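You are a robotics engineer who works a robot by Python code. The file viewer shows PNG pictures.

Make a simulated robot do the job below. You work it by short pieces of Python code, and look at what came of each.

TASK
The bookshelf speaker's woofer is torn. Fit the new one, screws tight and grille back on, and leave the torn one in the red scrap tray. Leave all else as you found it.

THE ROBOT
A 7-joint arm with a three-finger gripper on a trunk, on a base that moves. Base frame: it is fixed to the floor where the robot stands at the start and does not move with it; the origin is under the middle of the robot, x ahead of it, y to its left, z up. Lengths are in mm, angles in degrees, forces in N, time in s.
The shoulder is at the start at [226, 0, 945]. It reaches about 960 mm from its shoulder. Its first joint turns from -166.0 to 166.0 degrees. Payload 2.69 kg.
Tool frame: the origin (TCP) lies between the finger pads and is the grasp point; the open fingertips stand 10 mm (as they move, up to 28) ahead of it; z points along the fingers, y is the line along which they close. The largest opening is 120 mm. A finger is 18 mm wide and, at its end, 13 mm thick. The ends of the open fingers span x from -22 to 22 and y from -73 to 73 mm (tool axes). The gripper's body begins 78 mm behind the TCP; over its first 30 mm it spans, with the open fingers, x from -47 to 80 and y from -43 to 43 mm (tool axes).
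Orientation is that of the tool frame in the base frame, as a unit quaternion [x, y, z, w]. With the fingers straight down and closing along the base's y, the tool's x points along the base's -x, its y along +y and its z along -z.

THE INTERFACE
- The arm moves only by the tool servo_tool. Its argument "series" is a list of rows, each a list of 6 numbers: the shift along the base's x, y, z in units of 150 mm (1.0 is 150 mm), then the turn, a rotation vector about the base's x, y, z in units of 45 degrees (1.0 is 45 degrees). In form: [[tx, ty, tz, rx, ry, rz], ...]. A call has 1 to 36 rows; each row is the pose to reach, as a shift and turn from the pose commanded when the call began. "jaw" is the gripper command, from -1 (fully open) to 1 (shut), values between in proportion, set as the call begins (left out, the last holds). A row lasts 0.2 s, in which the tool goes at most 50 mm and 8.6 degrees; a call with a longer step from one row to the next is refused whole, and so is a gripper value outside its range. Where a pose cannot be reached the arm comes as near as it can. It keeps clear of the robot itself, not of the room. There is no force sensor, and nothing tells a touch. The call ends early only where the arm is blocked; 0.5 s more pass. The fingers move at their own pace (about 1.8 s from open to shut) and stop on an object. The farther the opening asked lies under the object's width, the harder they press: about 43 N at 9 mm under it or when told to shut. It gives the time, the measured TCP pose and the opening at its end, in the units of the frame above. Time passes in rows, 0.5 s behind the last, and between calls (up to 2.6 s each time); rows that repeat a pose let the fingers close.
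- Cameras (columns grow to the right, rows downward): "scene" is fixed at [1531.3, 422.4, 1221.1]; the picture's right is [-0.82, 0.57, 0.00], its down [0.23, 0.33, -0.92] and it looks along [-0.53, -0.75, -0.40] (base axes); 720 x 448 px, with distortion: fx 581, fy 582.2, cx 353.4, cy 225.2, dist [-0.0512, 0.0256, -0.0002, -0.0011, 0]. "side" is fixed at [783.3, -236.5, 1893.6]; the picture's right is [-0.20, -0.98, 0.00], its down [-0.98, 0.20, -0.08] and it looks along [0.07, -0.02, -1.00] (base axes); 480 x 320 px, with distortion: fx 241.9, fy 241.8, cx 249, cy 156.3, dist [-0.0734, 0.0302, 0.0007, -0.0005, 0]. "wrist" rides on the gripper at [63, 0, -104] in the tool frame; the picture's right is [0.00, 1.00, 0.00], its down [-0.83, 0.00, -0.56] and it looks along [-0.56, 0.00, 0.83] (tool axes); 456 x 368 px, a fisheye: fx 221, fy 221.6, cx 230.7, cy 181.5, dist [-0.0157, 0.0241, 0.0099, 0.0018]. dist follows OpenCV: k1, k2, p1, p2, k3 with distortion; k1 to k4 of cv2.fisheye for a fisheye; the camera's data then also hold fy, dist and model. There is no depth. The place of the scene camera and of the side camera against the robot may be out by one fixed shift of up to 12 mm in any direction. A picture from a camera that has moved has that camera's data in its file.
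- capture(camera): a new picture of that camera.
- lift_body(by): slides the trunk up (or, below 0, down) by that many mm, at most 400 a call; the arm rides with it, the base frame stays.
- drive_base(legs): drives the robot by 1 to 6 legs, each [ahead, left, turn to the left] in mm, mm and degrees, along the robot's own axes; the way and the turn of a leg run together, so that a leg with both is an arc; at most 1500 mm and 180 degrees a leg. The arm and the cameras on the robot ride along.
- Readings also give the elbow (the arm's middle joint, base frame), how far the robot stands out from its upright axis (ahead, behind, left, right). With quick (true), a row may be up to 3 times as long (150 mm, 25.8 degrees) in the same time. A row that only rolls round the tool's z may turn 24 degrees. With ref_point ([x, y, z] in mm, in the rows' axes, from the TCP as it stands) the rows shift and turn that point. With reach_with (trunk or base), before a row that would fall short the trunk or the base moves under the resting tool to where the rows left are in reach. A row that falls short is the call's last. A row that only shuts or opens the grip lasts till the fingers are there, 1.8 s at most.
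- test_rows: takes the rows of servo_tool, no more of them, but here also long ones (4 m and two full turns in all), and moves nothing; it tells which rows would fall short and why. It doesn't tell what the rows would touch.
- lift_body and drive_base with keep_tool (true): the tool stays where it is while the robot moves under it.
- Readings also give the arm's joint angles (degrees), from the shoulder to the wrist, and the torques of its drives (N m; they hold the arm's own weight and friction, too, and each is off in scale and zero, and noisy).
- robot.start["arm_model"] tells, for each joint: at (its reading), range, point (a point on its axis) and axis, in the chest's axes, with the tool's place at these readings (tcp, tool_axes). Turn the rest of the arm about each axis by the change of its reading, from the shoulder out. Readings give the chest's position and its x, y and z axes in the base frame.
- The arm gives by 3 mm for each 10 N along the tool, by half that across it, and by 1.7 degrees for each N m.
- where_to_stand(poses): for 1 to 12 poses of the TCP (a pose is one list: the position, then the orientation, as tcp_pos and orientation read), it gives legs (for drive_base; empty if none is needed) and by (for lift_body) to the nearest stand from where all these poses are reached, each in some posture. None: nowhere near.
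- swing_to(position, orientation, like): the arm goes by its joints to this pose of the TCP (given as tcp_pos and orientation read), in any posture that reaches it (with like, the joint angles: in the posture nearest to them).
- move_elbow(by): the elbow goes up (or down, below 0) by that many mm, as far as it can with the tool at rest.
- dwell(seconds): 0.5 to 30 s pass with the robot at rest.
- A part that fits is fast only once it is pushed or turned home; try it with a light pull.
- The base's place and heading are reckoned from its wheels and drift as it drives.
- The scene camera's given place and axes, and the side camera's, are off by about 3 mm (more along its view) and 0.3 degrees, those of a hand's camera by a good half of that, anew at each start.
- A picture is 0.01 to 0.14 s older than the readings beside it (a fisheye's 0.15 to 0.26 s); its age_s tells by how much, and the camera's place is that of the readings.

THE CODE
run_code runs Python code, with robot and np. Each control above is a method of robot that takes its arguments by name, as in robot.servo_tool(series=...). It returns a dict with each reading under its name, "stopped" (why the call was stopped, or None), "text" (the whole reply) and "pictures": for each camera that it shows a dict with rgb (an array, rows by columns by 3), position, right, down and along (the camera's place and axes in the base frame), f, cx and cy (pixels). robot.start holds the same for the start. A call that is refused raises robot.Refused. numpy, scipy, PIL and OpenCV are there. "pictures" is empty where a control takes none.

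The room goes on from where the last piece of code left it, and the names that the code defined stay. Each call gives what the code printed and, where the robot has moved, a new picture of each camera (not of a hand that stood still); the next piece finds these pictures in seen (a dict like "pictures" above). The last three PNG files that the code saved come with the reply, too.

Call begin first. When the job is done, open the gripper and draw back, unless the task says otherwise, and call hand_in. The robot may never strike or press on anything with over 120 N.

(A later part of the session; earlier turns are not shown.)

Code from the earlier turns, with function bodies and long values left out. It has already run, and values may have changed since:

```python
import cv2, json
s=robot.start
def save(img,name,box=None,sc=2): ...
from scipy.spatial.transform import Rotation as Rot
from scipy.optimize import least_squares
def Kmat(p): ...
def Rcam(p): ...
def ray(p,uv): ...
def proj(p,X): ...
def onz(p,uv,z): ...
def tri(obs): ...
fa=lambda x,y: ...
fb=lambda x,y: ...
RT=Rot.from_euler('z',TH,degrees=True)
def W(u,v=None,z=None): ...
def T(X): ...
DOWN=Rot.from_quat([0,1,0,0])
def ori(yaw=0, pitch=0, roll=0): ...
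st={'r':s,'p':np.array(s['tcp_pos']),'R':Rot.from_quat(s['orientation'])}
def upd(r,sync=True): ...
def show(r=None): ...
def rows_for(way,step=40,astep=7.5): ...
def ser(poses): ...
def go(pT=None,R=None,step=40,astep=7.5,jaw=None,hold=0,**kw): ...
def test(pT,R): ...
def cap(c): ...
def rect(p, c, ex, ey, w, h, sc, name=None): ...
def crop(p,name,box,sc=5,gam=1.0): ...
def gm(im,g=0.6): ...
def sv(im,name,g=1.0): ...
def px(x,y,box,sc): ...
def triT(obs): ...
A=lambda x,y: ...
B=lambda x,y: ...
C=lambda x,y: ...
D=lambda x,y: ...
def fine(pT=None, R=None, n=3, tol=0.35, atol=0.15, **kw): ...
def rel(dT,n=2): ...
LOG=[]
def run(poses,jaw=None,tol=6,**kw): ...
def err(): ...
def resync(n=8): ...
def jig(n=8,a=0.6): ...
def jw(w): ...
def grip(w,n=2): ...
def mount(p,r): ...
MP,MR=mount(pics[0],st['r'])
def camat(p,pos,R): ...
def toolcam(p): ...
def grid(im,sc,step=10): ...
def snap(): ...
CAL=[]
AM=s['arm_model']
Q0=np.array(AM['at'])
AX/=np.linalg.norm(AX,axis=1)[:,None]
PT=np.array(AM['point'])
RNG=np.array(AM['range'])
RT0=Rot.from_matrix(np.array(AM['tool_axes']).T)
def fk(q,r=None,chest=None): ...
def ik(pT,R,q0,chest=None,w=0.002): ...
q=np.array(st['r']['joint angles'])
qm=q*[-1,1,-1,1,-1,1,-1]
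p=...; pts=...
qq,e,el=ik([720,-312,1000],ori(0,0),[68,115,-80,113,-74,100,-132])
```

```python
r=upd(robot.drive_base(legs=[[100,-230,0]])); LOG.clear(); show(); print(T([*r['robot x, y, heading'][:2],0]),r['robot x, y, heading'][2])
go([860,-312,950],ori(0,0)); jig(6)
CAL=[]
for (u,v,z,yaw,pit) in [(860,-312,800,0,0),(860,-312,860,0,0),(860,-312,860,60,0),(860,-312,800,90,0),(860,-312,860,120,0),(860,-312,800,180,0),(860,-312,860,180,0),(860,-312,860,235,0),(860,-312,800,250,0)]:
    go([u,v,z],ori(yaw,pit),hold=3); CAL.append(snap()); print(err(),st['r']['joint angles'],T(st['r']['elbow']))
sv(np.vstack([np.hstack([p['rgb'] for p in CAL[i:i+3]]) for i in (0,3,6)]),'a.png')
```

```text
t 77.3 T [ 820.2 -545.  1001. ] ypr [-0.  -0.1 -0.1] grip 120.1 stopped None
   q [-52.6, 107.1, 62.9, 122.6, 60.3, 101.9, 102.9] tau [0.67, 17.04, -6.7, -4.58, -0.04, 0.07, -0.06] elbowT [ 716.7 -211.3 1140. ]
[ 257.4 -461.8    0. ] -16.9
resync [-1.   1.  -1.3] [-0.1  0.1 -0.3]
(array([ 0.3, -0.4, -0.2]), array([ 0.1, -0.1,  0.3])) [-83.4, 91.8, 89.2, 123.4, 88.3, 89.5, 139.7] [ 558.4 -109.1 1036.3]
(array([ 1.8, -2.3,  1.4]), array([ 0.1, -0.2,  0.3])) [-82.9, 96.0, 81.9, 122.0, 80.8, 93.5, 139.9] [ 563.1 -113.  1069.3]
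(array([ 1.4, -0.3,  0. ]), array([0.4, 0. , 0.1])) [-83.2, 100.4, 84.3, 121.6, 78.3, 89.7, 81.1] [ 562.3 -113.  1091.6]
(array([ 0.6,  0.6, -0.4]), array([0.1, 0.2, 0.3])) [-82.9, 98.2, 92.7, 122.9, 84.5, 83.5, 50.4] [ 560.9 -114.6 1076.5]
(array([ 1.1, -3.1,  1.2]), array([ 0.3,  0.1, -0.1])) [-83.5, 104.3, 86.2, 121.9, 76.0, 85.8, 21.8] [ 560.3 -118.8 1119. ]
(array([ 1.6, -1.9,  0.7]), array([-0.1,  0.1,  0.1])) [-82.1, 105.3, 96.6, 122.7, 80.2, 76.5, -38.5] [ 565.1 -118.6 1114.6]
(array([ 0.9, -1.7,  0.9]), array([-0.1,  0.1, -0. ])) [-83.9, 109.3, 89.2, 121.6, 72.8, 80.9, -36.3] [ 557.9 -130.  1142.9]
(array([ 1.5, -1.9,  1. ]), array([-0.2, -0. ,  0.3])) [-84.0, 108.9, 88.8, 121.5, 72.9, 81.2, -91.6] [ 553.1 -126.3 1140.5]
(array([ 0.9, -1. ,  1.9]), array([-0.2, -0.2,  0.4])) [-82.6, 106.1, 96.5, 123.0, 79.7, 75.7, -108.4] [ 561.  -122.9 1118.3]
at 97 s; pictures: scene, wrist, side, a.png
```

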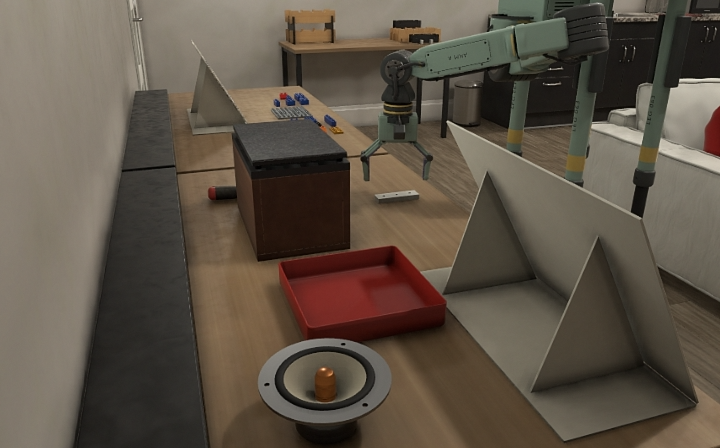

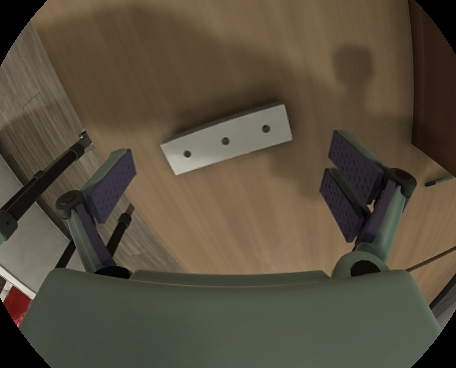

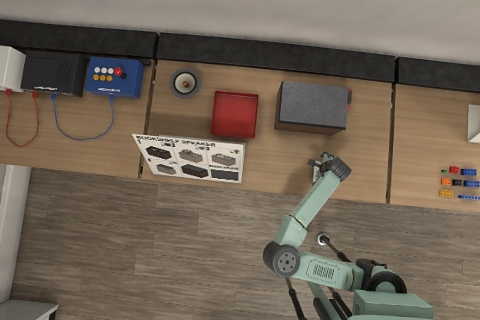

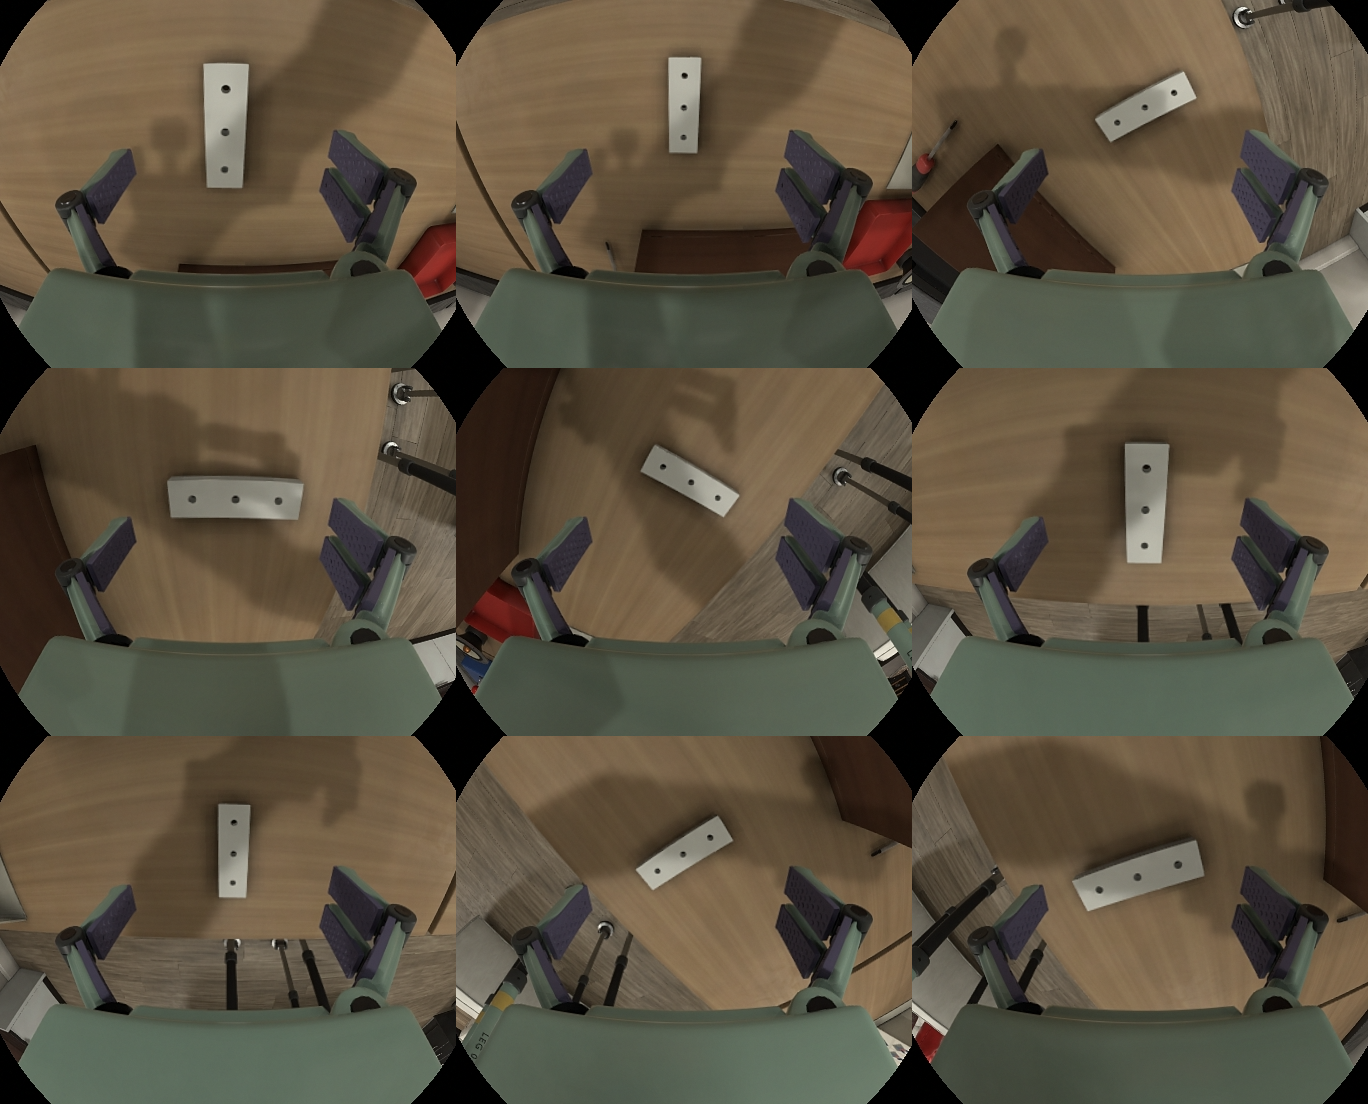

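```python
def blob(p,uv,rad=7,dark=True):
    g=p['rgb'].astype(float).mean(2); u,v=uv
    for it in range(4):
        x0,y0=int(round(u)),int(round(v)); sub=g[y0-rad:y0+rad+1,x0-rad:x0+rad+1]
        Y,X=np.mgrid[y0-rad:y0+rad+1,x0-rad:x0+rad+1]
        if not dark: sub=-sub
        bg=np.percentile(sub,70); mn=sub.min(); w=np.clip((bg-sub)/(bg-mn)*2-0.4,0,1)*(np.hypot(X-u,Y-v)<=rad)
        u,v=(w*X).sum()/w.sum(),(w*Y).sum()/w.sum()
    return np.array([u,v])
g0=[[(225,89),(225,132),(224,170)],[(684,75),(684,107),(683,137)],[(1174,93),(1145,107),(1117,123)],[(278,501),(235,499),(192,499)],[(717,498),(691,482),(663,467)],[(1144,546),(1145,510),(1146,468)],[(232,882),(233,854),(234,822)],[(657,871),(683,854),(710,838)],[(1099,890),(1137,877),(1178,865)]]
OBS=[np.array([blob(p,(x%456,y%368)) for x,y in g]) for p,g in zip(CAL,g0)]
def camat2(p,pos,R,mp,mr):
    q=dict(p); q['position']=np.array(pos)+R.apply(mp); M=(R*mr).as_matrix(); q['right'],q['down'],q['along']=M[:,0],M[:,1],M[:,2]; return q
for key in ['cmd','meas']:
  for free in [0,1]:
    def f(x):
        mp=MP+x[:3]*free; mr=Rot.from_rotvec(np.radians(x[3:6]*free))*MR; P=W(x[6:].reshape(3,3))
        return np.r_[np.concatenate([(proj(camat2(p,*p[key],mp,mr),P)-o).ravel() for p,o in zip(CAL,OBS)]),x[:3]/1.5*.4,x[3:6]/.17*.4]
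    o=least_squares(f,np.r_[np.zeros(6),830,-312,757,860,-312,757,890,-312,757])
    print(key,free,'rms',np.sqrt(np.mean(o.fun[:-6]**2)).round(2),np.round(o.x[:6],2).tolist(),o.x[6:].reshape(3,3).round(1).tolist())
    print(o.fun[:-6].reshape(9,3,2).mean(1).round(1).tolist())
```

```text
cmd 0 rms 1.3 [0.0, 0.0, 0.0, 0.0, 0.0, 0.0] [[822.8, -314.5, 747.6], [855.5, -314.9, 747.8], [887.9, -315.4, 748.0]]
[[2.0, -2.0], [0.2, 1.9], [0.8, 1.8], [1.6, 0.7], [1.5, -0.7], [1.5, -0.6], [0.7, 0.4], [2.1, 0.3], [1.3, -0.2]]
cmd 1 rms 0.79 [-1.52, 1.31, 0.0, 0.06, -0.28, -0.02] [[824.0, -314.4, 754.5], [855.5, -314.9, 754.7], [886.8, -315.3, 754.8]]
[[0.3, -1.7], [-0.9, 1.1], [-0.3, 1.1], [0.2, 1.1], [0.5, -1.3], [0.0, -0.0], [-0.3, -0.2], [0.9, -0.3], [-0.4, 0.4]]
meas 0 rms 0.65 [0.0, 0.0, 0.0, 0.0, 0.0, 0.0] [[824.0, -315.8, 749.5], [856.5, -316.2, 749.4], [888.9, -316.6, 749.3]]
[[0.6, -0.4], [1.0, 0.8], [0.2, 0.6], [1.0, -0.8], [0.7, 0.4], [0.5, 0.4], [0.0, 0.3], [1.0, -0.1], [1.1, -0.3]]
meas 1 rms 0.37 [-0.28, 0.51, 0.07, -0.03, -0.22, 0.01] [[824.4, -315.8, 752.3], [856.5, -316.2, 752.2], [888.4, -316.6, 752.1]]
[[-0.3, -0.2], [0.3, 0.4], [-0.4, 0.2], [0.3, -0.7], [0.1, 0.1], [-0.2, 0.7], [-0.5, 0.0], [0.3, -0.4], [0.3, -0.0]]
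at 97 s; pictures: none, as the robot has not moved
```

```python
resync(6)
PH=W(np.array([[824.4,-315.8,752.3],[856.5,-316.2,752.2],[888.4,-316.6,752.1]]))
mp=MP+[-0.28,0.51,0.07]; mr=Rot.from_rotvec(np.radians([-0.03,-0.22,0.01]))*MR
for (u,v,z,yaw,pit) in [(860,-312,820,180,0),(880,-315,800,180,20),(860,-315,790,90,30),(850,-315,790,0,30),(840,-315,800,0,-25),(800,-315,860,0,0)]:
    go([u,v,z],ori(yaw,pit),hold=3); p=snap(); CAL.append(p); print(err(),st['r']['joint angles'],T(st['r']['elbow']))
    OBS.append(np.array([blob(p,uv) for uv in proj(camat2(p,*p['meas'],mp,mr),PH)]))
def f(x):
    mp=MP+x[:3]; mr=Rot.from_rotvec(np.radians(x[3:6]))*MR; P=W(x[6:].reshape(3,3))
    return np.r_[np.concatenate([(proj(camat2(p,*p['meas'],mp,mr),P)-o).ravel() for p,o in zip(CAL,OBS)]),x[:3]/1.5*.4,x[3:6]/.17*.4]
o=least_squares(f,np.r_[np.zeros(6),830,-312,757,860,-312,757,890,-312,757])
print('rms',np.sqrt(np.mean(o.fun[:-6]**2)).round(2),np.round(o.x[:6],2).tolist(),o.x[6:].reshape(3,3).round(1).tolist())
print(o.fun[:-6].reshape(-1,3,2).mean(1).round(1).tolist()); CALX=o.x
for i in range(5):
    run([(st['p'],st['R'])]*2); print(st['r']['time_s'],err())
for i in range(8):
    run([(st['p']+[0,0,0.05],st['R'])]*2); print(st['r']['time_s'],err())
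```

```text
resync [ 1.1 -1.5  0.9] [-0.1  0.   0.1]
(array([ 0.3,  1.1, -1.8]), array([-0.2, -0.1, -0.1])) [-83.6, 103.0, 92.0, 122.7, 79.9, 81.2, -37.9] [ 559.8 -114.5 1101. ]
(array([-0.5,  0.6, -0.8]), array([-0.3,  0.2, -0. ])) [-68.1, 101.8, 99.7, 103.8, 69.4, 94.7, -32.8] [ 646.  -145.4 1091.2]
(array([ 0.2,  1.1, -0.4]), array([0.2, 0.1, 0.1])) [-65.3, 107.7, 104.0, 128.0, 98.8, 94.8, 28.5] [ 658.  -160.  1123.3]
(array([ 1.9,  1.5, -0.5]), array([ 0.5, -0.1,  0.3])) [-99.5, 107.9, 102.1, 144.0, 115.9, 48.9, 123.0] [ 460.6 -116.1 1124. ]
(array([-0. ,  0.6,  0.2]), array([-0. ,  0.1,  0.1])) [-69.5, 107.3, 104.3, 108.2, 63.3, 92.7, 147.5] [ 636.7 -148.9 1118.7]
(array([ 0.2,  2. , -0.7]), array([ 0.1, -0.1, -0. ])) [-93.5, 109.2, 85.4, 132.0, 72.6, 80.7, 142.2] [ 495.7 -122.1 1139.9]
rms 0.4 [0.44, 0.18, -1.25, -0.15, -0.31, 0.07] [[824.2, -315.6, 752.1], [856.4, -316.0, 752.0], [888.7, -316.5, 751.9]]
[[0.1, -0.4], [0.5, 0.3], [-0.4, 0.4], [0.3, -0.6], [-0.0, 0.1], [-0.4, 0.4], [-0.8, -0.1], [0.2, -0.6], [0.4, -0.5], [0.1, 0.8], [0.6, 0.3], [-0.3, -0.1], [-0.2, 0.1], [-0.5, 0.1], [0.2, -0.0]]
111.5 (array([ 0.3,  2. , -0.9]), array([ 0.1,  0. , -0. ]))
112.0 (array([ 0.3,  2.1, -0.9]), array([ 0.1,  0. , -0. ]))
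112.5 (array([ 0.3,  2.1, -0.9]), array([ 0.1,  0. , -0. ]))
113.0 (array([ 0.3,  2.1, -0.9]), array([ 0.1,  0. , -0. ]))
113.5 (array([ 0.3,  2.1, -0.9]), array([ 0.1,  0. , -0. ]))
114.0 (array([ 0.3,  2.1, -0.9]), array([ 0.1,  0. , -0. ]))
114.5 (array([ 0.3,  2.1, -1. ]), array([ 0.1,  0. , -0. ]))
115.0 (array([ 0.3,  2.1, -1. ]), array([ 0.1,  0. , -0. ]))
115.5 (array([ 0.3,  2.1, -1.1]), array([ 0.1,  0. , -0. ]))
116.0 (array([ 0.3,  2.1, -1.1]), array([ 0.1,  0. , -0. ]))
116.5 (array([ 0.3,  2.1, -1.2]), array([ 0.1,  0. , -0. ]))
117.0 (array([ 0.3,  2.1, -1.2]), array([ 0.1,  0. , -0. ]))
117.5 (array([ 0.3,  2.1, -1.3]), array([ 0.1,  0. , -0. ]))
at 118 s; pictures: scene, wrist, side
```

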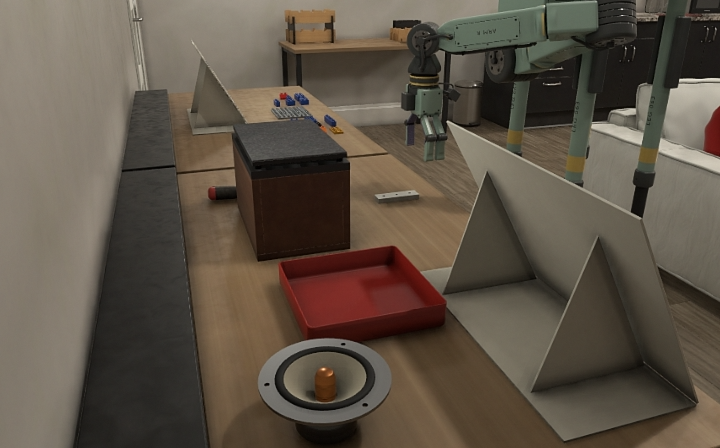

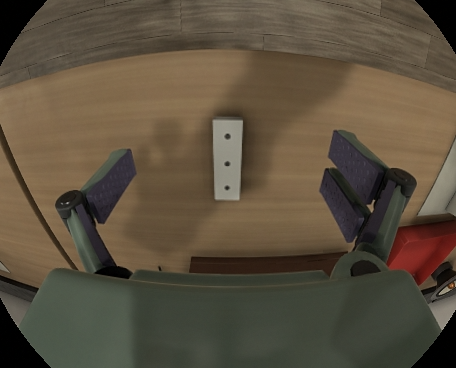

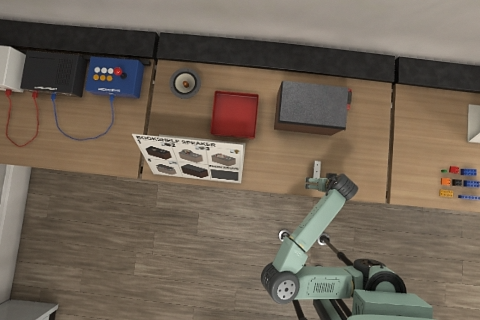

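```python
MP0,MR0=MP.copy(),MR
MP=MP0+CALX[:3]; MR=Rot.from_rotvec(np.radians(CALX[3:6]))*MR0
PH=W(CALX[6:].reshape(3,3))
def snap():
    p=cap('wrist'); m=(np.array(st['r']['tcp_pos']),Rot.from_quat(st['r']['orientation']))
    p=camat(p,*m); p['cmd']=(st['p'].copy(),st['R']); p['meas']=m; p['q']=st['r']['joint angles']; return p
go([856,-316,790],ori(0,0),hold=2)
out=[]
c0=np.array([856,-316,790.])
for d in [(0,0,0),(0,0,1),(0,0,0),(0,1,0),(0,2,0),(0,1,0),(0,0,0),(1,0,0),(2,0,0),(1,0,0),(0,0,0),(0,0,3),(0,0,0),(0,0,.4),(0,0,0),(0,.4,0),(0,0,0)]:
    go(c0+d,hold=3); p=snap(); ob=np.array([blob(p,uv) for uv in proj(p,PH)])
    a=(T(onz(p,ob,752))-T(PH)).mean(0); b=(T(onz(camat(p,*p['cmd']),ob,752))-T(PH)).mean(0)
    print(d,err(),'meas-based',a[:2].round(2).tolist(),'cmd-based',b[:2].round(2).tolist(),p['q'])
```

```text
(0, 0, 0) (array([ 0.7,  0.6, -2. ]), array([ 0.1,  0. , -0. ])) meas-based [-1.19, 0.2] cmd-based [-1.03, -0.45] [-82.3, 104.1, 97.2, 123.8, 82.0, 76.5, 140.5]
(0, 0, 1) (array([ 2.1,  1.4, -1.4]), array([ 0.1,  0. , -0. ])) meas-based [0.32, 1.07] cmd-based [-1.2, -0.43] [-82.4, 104.2, 97.0, 123.8, 81.8, 76.6, 140.5]
(0, 0, 0) (array([ 2.1,  1.4, -0.5]), array([ 0.1,  0. , -0. ])) meas-based [0.28, 1.1] cmd-based [-1.63, -0.4] [-82.4, 104.2, 97.0, 123.8, 81.8, 76.6, 140.5]
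(0, 1, 0) (array([ 0.2, -0.2, -1.3]), array([ 0.1,  0. , -0. ])) meas-based [-0.85, -0.72] cmd-based [-0.49, -0.64] [-82.6, 104.1, 97.2, 123.8, 82.0, 76.5, 140.7]
(0, 2, 0) (array([ 1.7,  0.5, -2. ]), array([ 0.1,  0. , -0. ])) meas-based [-0.02, -0.04] cmd-based [-0.82, -0.69] [-82.6, 104.1, 97.2, 123.7, 82.0, 76.5, 140.8]
(0, 1, 0) (array([ 0.9, -0.1, -1.1]), array([ 0.1,  0. , -0. ])) meas-based [-0.07, -0.65] cmd-based [-0.49, -0.68] [-82.6, 104.1, 97.2, 123.8, 82.0, 76.5, 140.7]
(0, 0, 0) (array([ 0.6,  0.1, -1.9]), array([ 0.1,  0. , -0. ])) meas-based [-0.42, -0.5] cmd-based [-0.22, -0.71] [-82.5, 104.1, 97.1, 124.0, 82.0, 76.5, 140.5]
(1, 0, 0) (array([ 0.3,  0.2, -1.8]), array([ 0.1,  0. , -0. ])) meas-based [-0.72, -0.11] cmd-based [-0.18, -0.4] [-82.3, 104.1, 97.2, 123.8, 82.0, 76.5, 140.5]
(2, 0, 0) (array([ 0.6,  1.3, -0.9]), array([ 0.1,  0. , -0. ])) meas-based [-0.58, 0.87] cmd-based [-0.79, -0.46] [-82.1, 104.1, 97.2, 123.5, 81.9, 76.6, 140.6]
(1, 0, 0) (array([ 0.2,  0.2, -1.1]), array([ 0.1,  0. , -0. ])) meas-based [-1.22, -0.53] cmd-based [-0.89, -0.78] [-82.3, 104.1, 97.2, 123.7, 82.0, 76.5, 140.6]
(0, 0, 0) (array([ 1.4,  1. , -1.1]), array([ 0.1,  0. , -0. ])) meas-based [-0.03, -0.04] cmd-based [-0.97, -1.12] [-82.5, 104.1, 97.1, 123.8, 82.0, 76.5, 140.6]
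(0, 0, 3) (array([ 1.7,  0.8, -1.3]), array([ 0.1,  0. , -0. ])) meas-based [0.27, -0.3] cmd-based [-0.87, -1.15] [-82.6, 104.3, 96.8, 123.8, 81.6, 76.7, 140.7]
(0, 0, 0) (array([ 0.4,  1.1, -0.2]), array([ 0.1,  0. , -0. ])) meas-based [-1.03, 0.03] cmd-based [-1.29, -1.13] [-82.5, 104.2, 97.0, 123.8, 81.8, 76.6, 140.6]
(0, 0, 0.4) (array([ 0.4,  1.1, -0.6]), array([ 0.1,  0. , -0. ])) meas-based [-1.05, 0.01] cmd-based [-1.13, -1.15] [-82.5, 104.2, 97.0, 123.8, 81.8, 76.6, 140.6]
(0, 0, 0) (array([ 0.4,  1.1, -0.2]), array([ 0.1,  0. , -0. ])) meas-based [-1.02, 0.01] cmd-based [-1.28, -1.15] [-82.5, 104.2, 97.0, 123.8, 81.8, 76.6, 140.6]
(0, 0.4, 0) (array([ 0.5,  1.2, -0.6]), array([ 0.1,  0. , -0. ])) meas-based [-1.06, -0.01] cmd-based [-1.31, -1.24] [-82.5, 104.1, 97.1, 123.8, 81.9, 76.6, 140.7]
(0, 0, 0) (array([ 0.2,  0.5, -0.6]), array([ 0.1,  0. , -0. ])) meas-based [-1.05, 0.0] cmd-based [-0.99, -0.59] [-82.5, 104.2, 97.1, 123.9, 81.9, 76.5, 140.5]
at 134 s; pictures: scene, wrist, side
```

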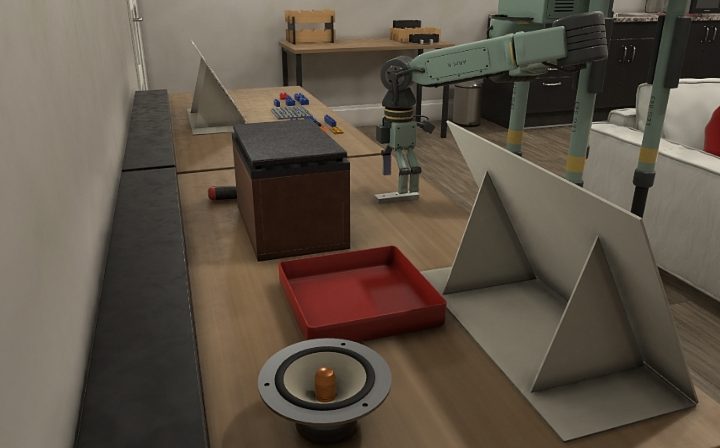

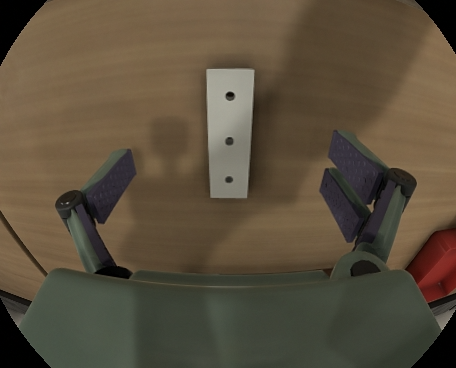

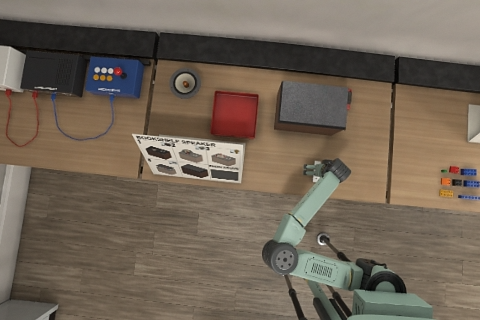

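```python
def oriH(th,side=90,yaw=0):
    return RT*Rot.from_euler('z',yaw,degrees=True)*Rot.from_euler('y',-(90-th),degrees=True)*Rot.from_euler('z',side,degrees=True)*DOWN
for side in (90,-90):
    q=np.array([-82.5,104.2,97.1,123.9,81.9,76.5,50 if side==90 else -130])
    for P,th in [([900,-235,960],90),([950,-235,950],65),([1020,-235,940],45),([1020,-235,935],20),([1030,-235,930],0),([1030,-235,980],0),([900,-235,900],0)]:
        q,e,el=ik(P,oriH(th,side),q); print(side,P,th,q,round(e,1),el)
go([900,-300,930],ori(0,20))
SP=[]
for P,pit in [([1005,-365,912],56),([1005,-235,912],56),([1005,-130,912],56)]:
    go(P,ori(0,pit),hold=2); jig(4); SP.append(snap()); SP[-1]=camat(SP[-1],st['p'],st['R']); show()
go([1030,-235,990],ori(0,10),hold=2); jig(4); SP.append(camat(snap(),st['p'],st['R']))
sv(np.vstack([rect(p,[1039,-235,915],[0,-1,0],[0,0,-1],310,50,5.5) for p in SP]),'a.png',0.6)
```

```text
90 [900, -235, 960] 90 [-83.8 112.   81.1 102.5  66.6  93.4  68.9] 0.0 [ 553.7 -136.2 1160.3]
90 [950, -235, 950] 65 [-90.8 104.2  77.2 113.3  82.6  73.1  64. ] 0.0 [ 512.5 -114.8 1116.4]
90 [1020, -235, 940] 45 [-89.7  95.1  80.  115.7 103.4  57.1  57.6] 0.0 [ 519.4 -104.5 1058.9]
90 [1020, -235, 935] 20 [-97.7  72.7  81.8 126.2 135.2  44.4  53.5] 0.0 [ 471.3 -115.6  918.6]
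90 [1030, -235, 930] 0 [-101.3   51.9   85.3  124.8  154.7   28.1   59.4] 0.0 [ 461.9 -176.1  800.6]
90 [1030, -235, 980] 0 [-97.9  56.9  79.1 126.4 151.2  32.8  56.3] 0.0 [ 475.3 -155.3  829.7]
90 [900, -235, 900] 0 [-130.7   58.8  104.8  139.6  153.    17.1   59.4] 0.0 [ 311.2 -210.3  826.7]
-90 [900, -235, 960] 90 [ -83.7  112.    81.1  102.5   66.6   93.4 -111.1] 0.0 [ 553.9 -136.3 1160.3]
-90 [950, -235, 950] 65 [ -90.8  104.2   77.2  113.3   82.6   73.1 -116. ] 0.0 [ 512.6 -114.9 1116.5]
-90 [1020, -235, 940] 45 [ -89.7   95.2   80.   115.7  103.4   57.1 -122.4] 0.0 [ 519.6 -104.6 1059. ]
-90 [1020, -235, 935] 20 [ -97.7   72.8   81.8  126.2  135.2   44.4 -126.5] 0.0 [ 471.4 -115.5  918.8]
-90 [1030, -235, 930] 0 [-101.3   51.9   85.3  124.8  154.8   28.1 -120.6] 0.0 [ 462.  -176.   800.7]
-90 [1030, -235, 980] 0 [ -97.9   56.9   79.1  126.4  151.2   32.8 -123.7] 0.0 [ 475.4 -155.2  829.8]
-90 [900, -235, 900] 0 [-130.7   58.9  104.8  139.6  153.    17.1 -120.6] 0.0 [ 311.2 -210.2  826.7]
resync [-0.5 -0.1 -0.6] [0.1 0.1 0.4]
t 139.3 T [1005.  -364.9  911.4] ypr [ 0.3 55.9  0.1] grip 120.1 stopped None
   q [-84.1, 96.2, 88.4, 135.0, 135.0, 56.5, 111.5] tau [0.66, 17.4, -8.29, -1.8, 1.13, -0.68, -0.03] elbowT [ 553.6 -109.2 1064. ]
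resync [ 1.3 -0.8 -1.2] [ 0.   0.1 -0.2]
t 142.9 T [1006. -236.  911.] ypr [-0.3 55.9  0.1] grip 120.1 stopped None
   q [-97.0, 100.1, 91.5, 124.2, 120.6, 36.6, 132.3] tau [0.37, 19.38, -9.52, -2.4, 0.61, -1.25, -0.02] elbowT [ 475.4 -105.2 1083.3]
resync [ 0.3 -0.1 -0.1] [-0.  -0.3 -0.1]
t 146.1 T [1005.3 -130.1  912.2] ypr [-0.1 56.3 -0.1] grip 120.1 stopped None
   q [-100.6, 104.1, 96.5, 110.8, 95.7, 24.0, 160.0] tau [0.78, 22.08, -10.1, -3.2, 0.21, -1.81, -0.06] elbowT [ 451.7 -111.5 1100.8]
resync [-2.   1.4  0.4] [-0.1 -0.1 -0.1]
at 150 s; pictures: scene, wrist, side, a.png
```

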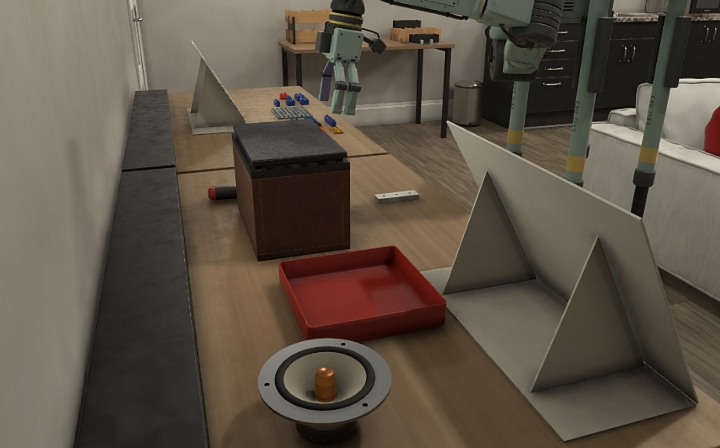

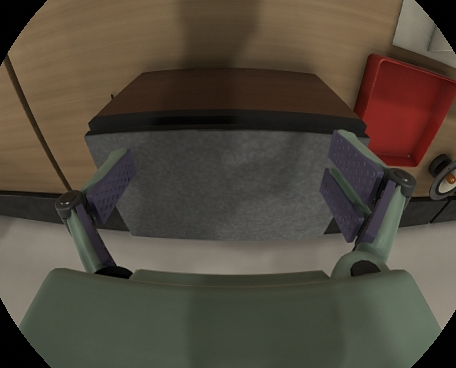

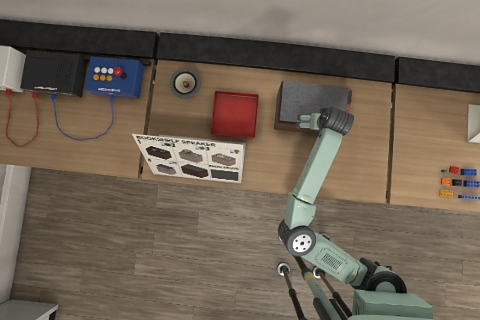

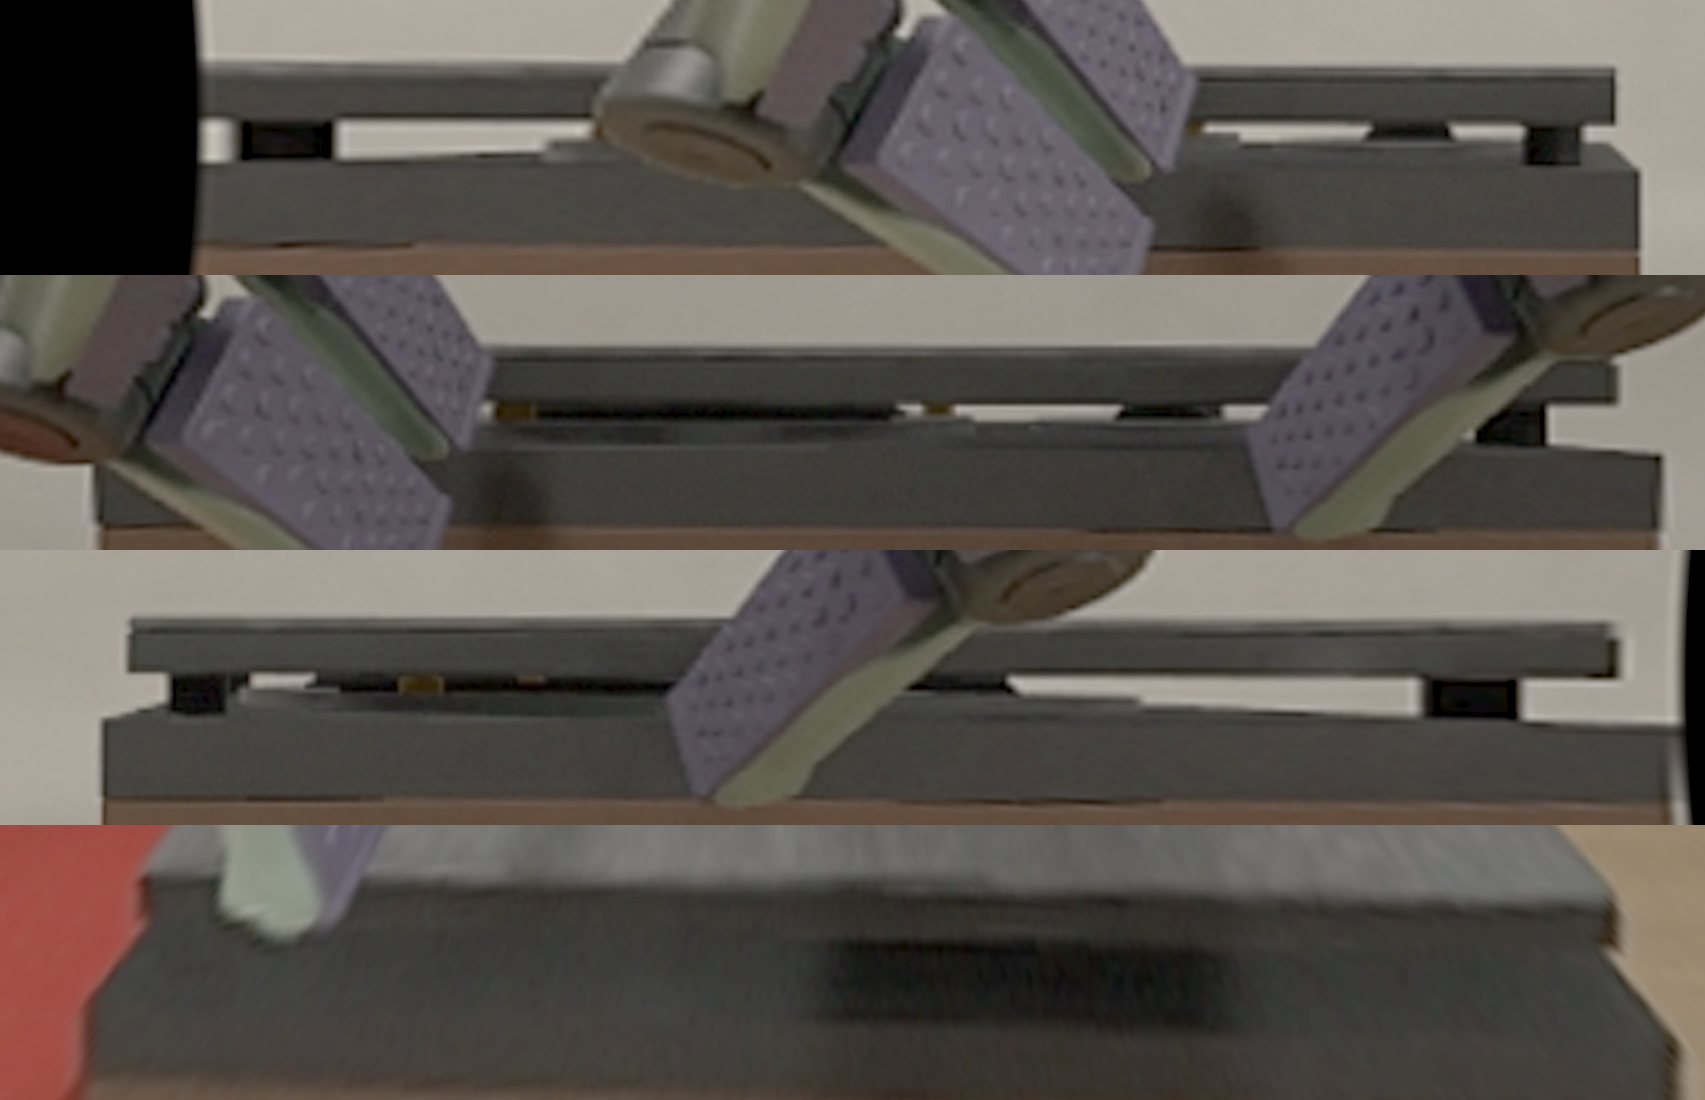

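```python
go([930,-238,1000],ori(0,10))
go([930,-238,1000],oriH(70),jaw=jw(40))
RH=oriH(48,90,-0.5)
def tcp_for(pt_tool,PT_,R): return np.array(PT_,float)-T(R.apply(pt_tool))
def toolpt(pt_tool): return T(st['p']+st['R'].apply(pt_tool))
TIP=np.array([0,20,28.])
go(tcp_for(TIP,[1020,-238.5,916],RH),RH,hold=2); jig(6); show(); print(toolpt(TIP))
w=camat(snap(),st['p'],st['R'])
b=grid(gm(rect(toolcam(w),[9,-20,10],[0,1,0],[0,0,-1],50,70,10),0.7),10)
a=grid(gm(rect(toolcam(w),[22,20,10],[0,1,0],[0,0,-1],50,70,10),0.7),10)
sv(np.hstack([b,a]),'a.png')
def mark(p,pts,box,sc=6,g=0.6,lines=(),name=None):
    im=crop(p,None,box,sc,g).copy()
    f=lambda X:((proj(p,W(np.array(X,float)))-np.array(box[:2])+.5)*sc-.5)
    for X in pts:
        x,y=f(X); cv2.drawMarker(im,(int(round(x)),int(round(y))),(255,255,0),cv2.MARKER_CROSS,12,1)
    for a,b in lines:
        for x,y in f(np.linspace(a,b,60)): cv2.circle(im,(int(round(x)),int(round(y))),1,(0,255,255),-1)
    if name: sv(im,name)
    return im
EDG=[([1040.7,-103.5,927.5],[1038.1,-373.5,927.5]),([1040.7,-103.5,917.6],[1038.1,-373.5,917.6]),([1035.7,-98.5,909],[1033.1,-378.5,909])]
mark(w,[toolpt([22,20,28]),toolpt([4,20,28]),toolpt([-22,20,28])],(170,60,350,240),6,lines=EDG,name='b.png');
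```

```text
resync [0.8 0.1 0.1] [-0.1  0.1  0.1]
t 158.6 T [1018.  -239.7  950. ] ypr [ 89.6  -0.1 -41.9] grip 39.4 stopped None
   q [-88.7, 98.1, 79.2, 114.1, 98.4, 59.3, 59.0] tau [0.4, 21.42, -9.76, -2.41, 0.45, -1.34, -0.07] elbowT [ 523.7 -108.8 1076.8]
[1020.7 -238.4  916.1]
at 159 s; pictures: scene, wrist, side, a.png, b.png
```

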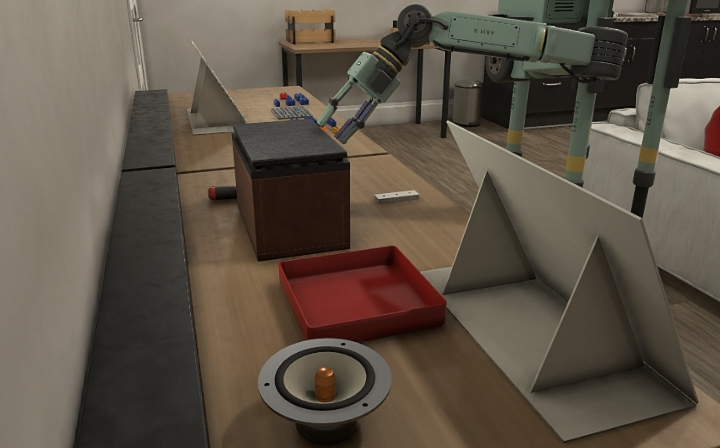

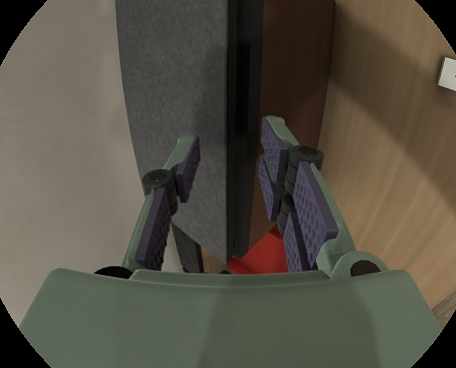

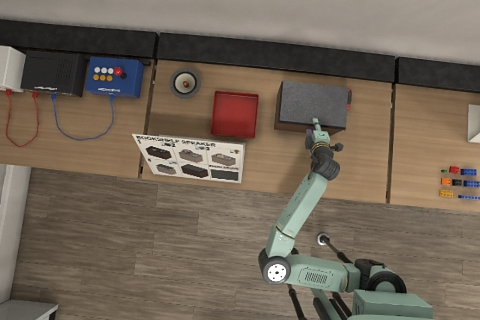

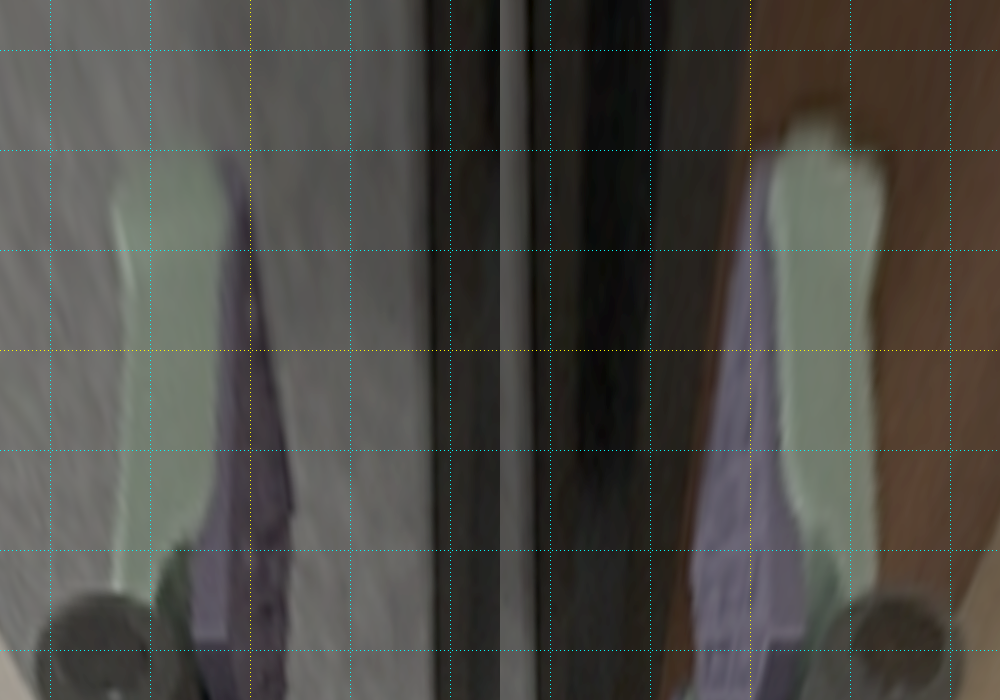

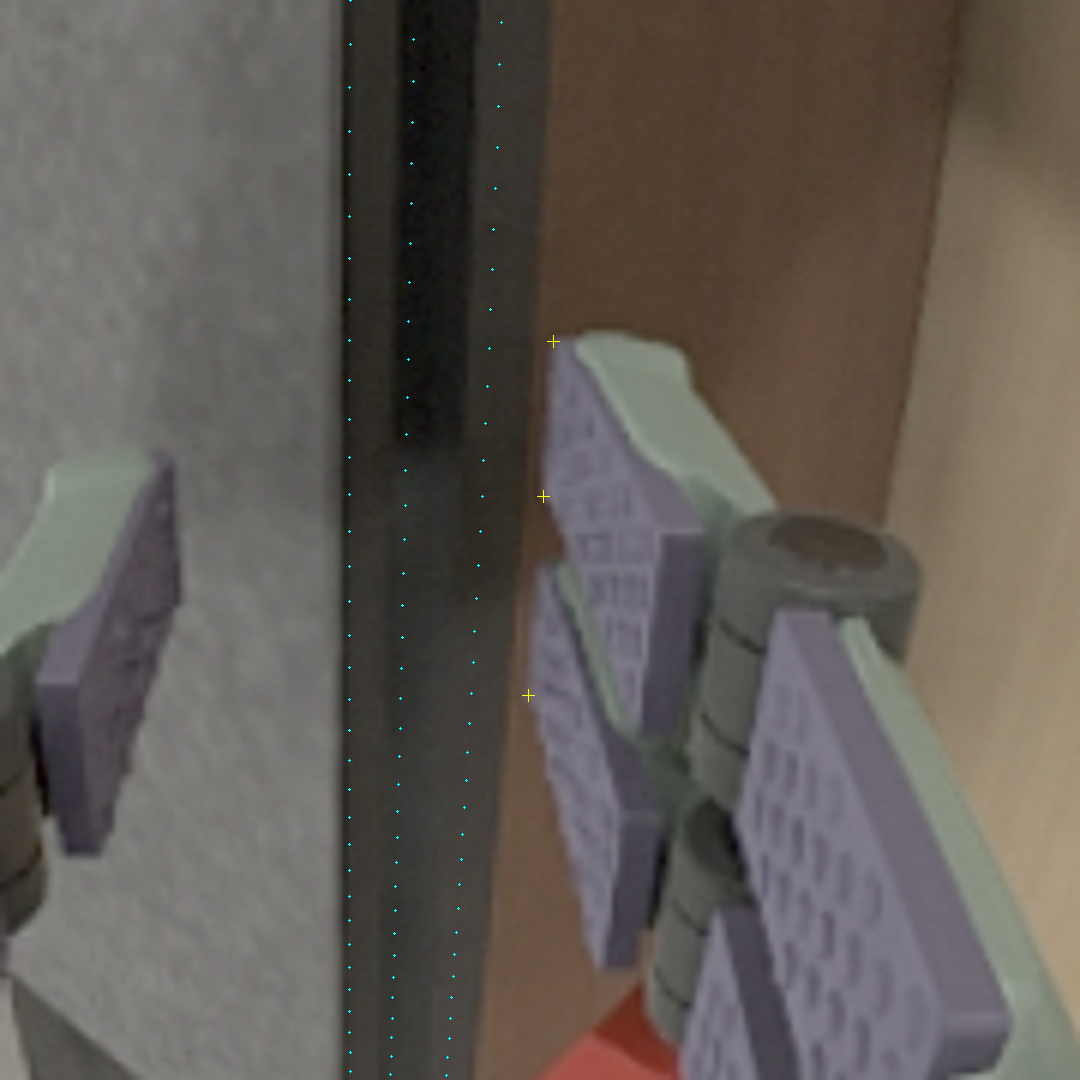

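```python
for nm,xy,z in [('gtop',(341,300),927.5),('gbot',(396,300),917.6),('baffle',(469,300),909),('baffle bot',(540,300),895)]:
    print(nm,T(onz(w,px(*xy,(170,60),6),z)))
ims=[]
for u in (1030,1035,1038):
    go(tcp_for(TIP,[u,-238.5,915],RH),RH,step=3,hold=2); w=camat(snap(),st['p'],st['R']); print(err(),st['r']['joint torques'])
    ims.append(mark(w,[toolpt([22,20,28])],(215,70,305,200),6,g=0.5,lines=EDG))
sv(np.hstack(ims),'a.png')
```

```text
gtop [1040.3 -263.4  927.5]
gbot [1041.1 -261.3  917.6]
baffle [1037.3 -260.3  909. ]
baffle bot [1036.9 -257.8  895. ]
(array([-0.2, -0.1, -0.9]), array([-0.1,  0.1, -0.3])) [0.55, 22.5, -9.61, -2.47, 0.47, -1.34, -0.12]
(array([ 0.2,  1.1, -0.2]), array([-0.1,  0.1, -0.3])) [0.06, 22.18, -9.87, -2.08, 0.47, -1.38, -0.11]
(array([-2. , -0.2, -0.1]), array([-0.1,  0.1, -0.3])) [0.14, 22.01, -9.82, -2.54, 0.45, -1.36, -0.07]
at 162 s; pictures: scene, wrist, side, a.png
```

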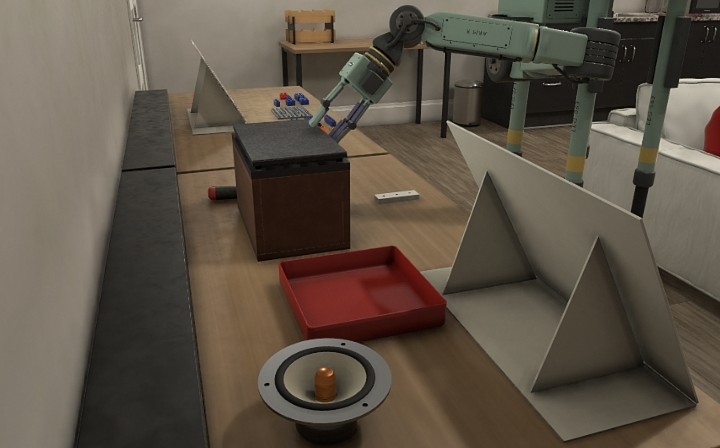

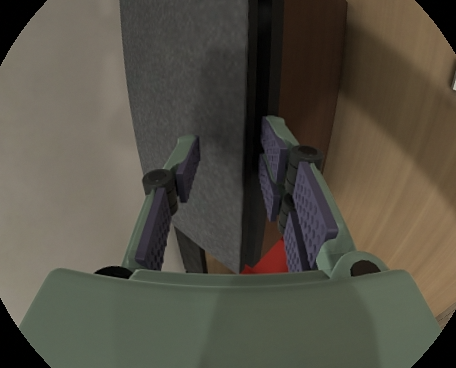

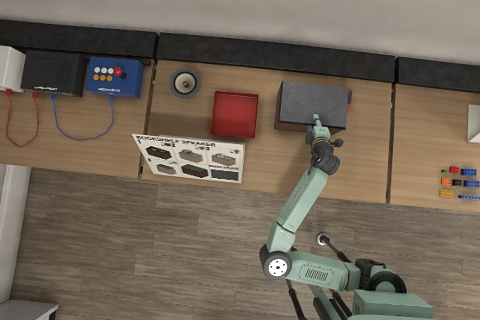

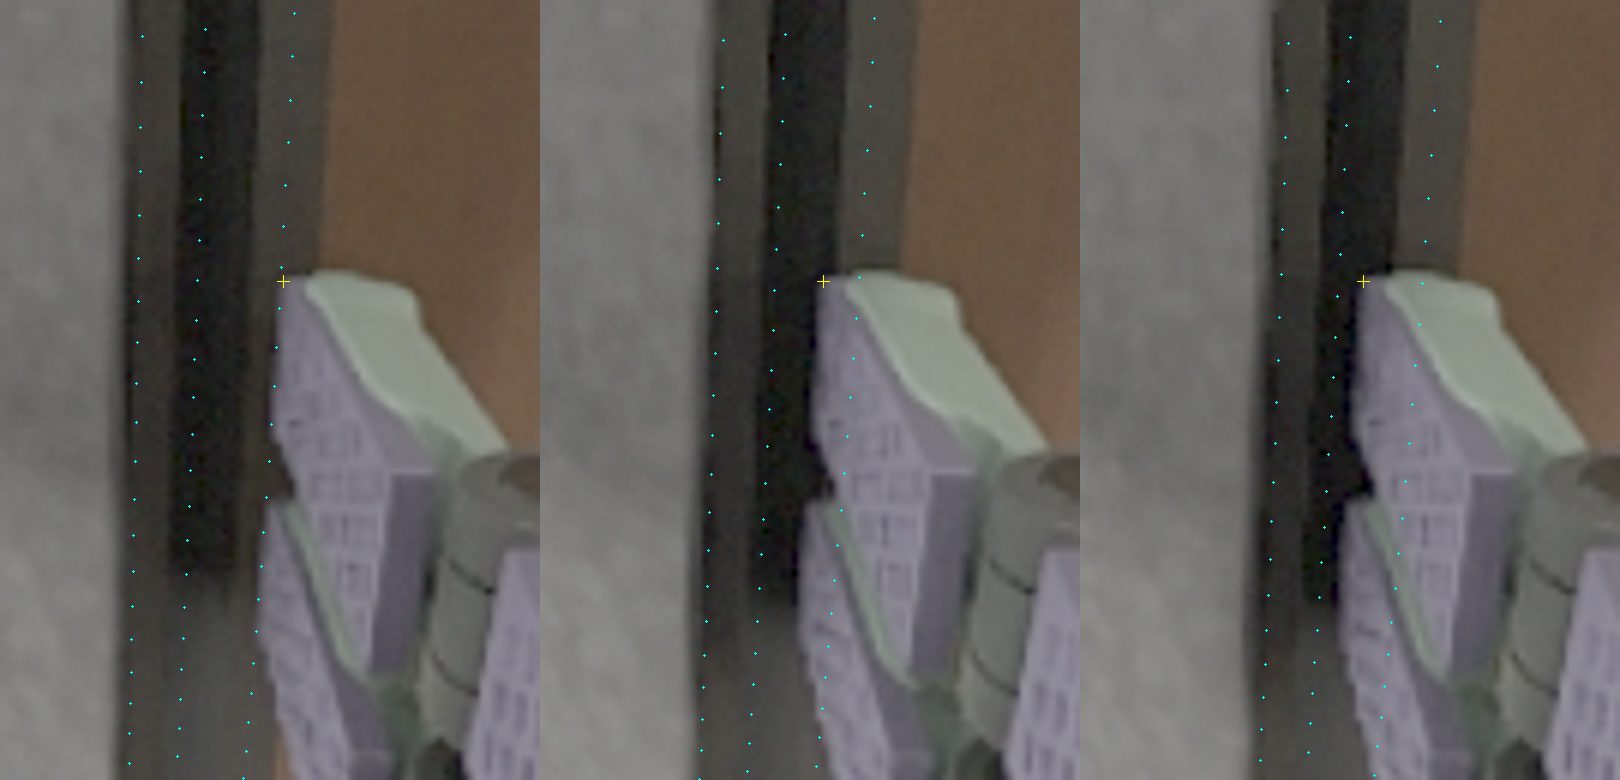

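```python
def edge(p,row,x0,x1,sign,ch=None,hw=6):
    g=p['rgb'][row-hw:row+hw+1].astype(float)
    g=g.mean(2) if ch is None else g[...,0]-g[...,2]
    pr=g.mean(0); d=np.diff(pr)*sign; i=x0+np.argmax(d[x0:x1]); ww=np.clip(d[i-2:i+3],0,None)
    return (ww*(np.arange(i-2,i+3)+.5)).sum()/ww.sum()
def gedges(w):
    a=edge(w,100,235,268,-1); b=edge(w,100,268,300,1,ch=1)
    return 'gtop px %.2f u %.2f | baffle-bottom px %.2f u %.2f'%(a,T(onz(w,(a,100),927.5))[0],b,T(onz(w,(b,100),895))[0])
print(gedges(w))
ims=[]
for u in (1040,1041.5,1043,1044.5):
    go(tcp_for(TIP,[u,-238.5,915],RH),RH,step=3,hold=3); w=camat(snap(),st['p'],st['R']); print(u,err(),st['r']['joint torques'],st['r']['grip_width'],gedges(w))
    ims.append(mark(w,[toolpt([22,20,28])],(230,70,300,200),6,g=0.5))
sv(np.hstack(ims),'a.png')
```

```text
gtop px 245.10 u 1041.60 | baffle-bottom px 278.68 u 1037.81
1040 (array([-0.8,  0.4, -0.1]), array([-0.1,  0.1, -0.3])) [0.32, 21.77, -9.84, -2.33, 0.43, -1.33, -0.1] 39.4 gtop px 248.73 u 1040.96 | baffle-bottom px 281.64 u 1037.50
1041.5 (array([ 0.6,  0.7, -0.5]), array([-0.1,  0.1, -0.3])) [0.49, 21.85, -9.73, -2.35, 0.44, -1.36, -0.09] 39.4 gtop px 251.09 u 1040.78 | baffle-bottom px 284.15 u 1037.05
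1043 (array([ 0.1, -0.7,  0.1]), array([-0.1,  0.1, -0.3])) [0.48, 22.08, -9.82, -2.33, 0.39, -1.39, -0.08] 39.4 gtop px 252.77 u 1041.10 | baffle-bottom px 285.20 u 1037.75
1044.5 (array([-1.2, -0.6,  0.8]), array([-0.2,  0.4, -0.1])) [1.29, 22.65, -10.06, -3.69, 0.82, -2.07, 0.0] 39.9 gtop px 253.82 u 1041.87 | baffle-bottom px 286.25 u 1038.45
at 165 s; pictures: scene, wrist, side, a.png
```

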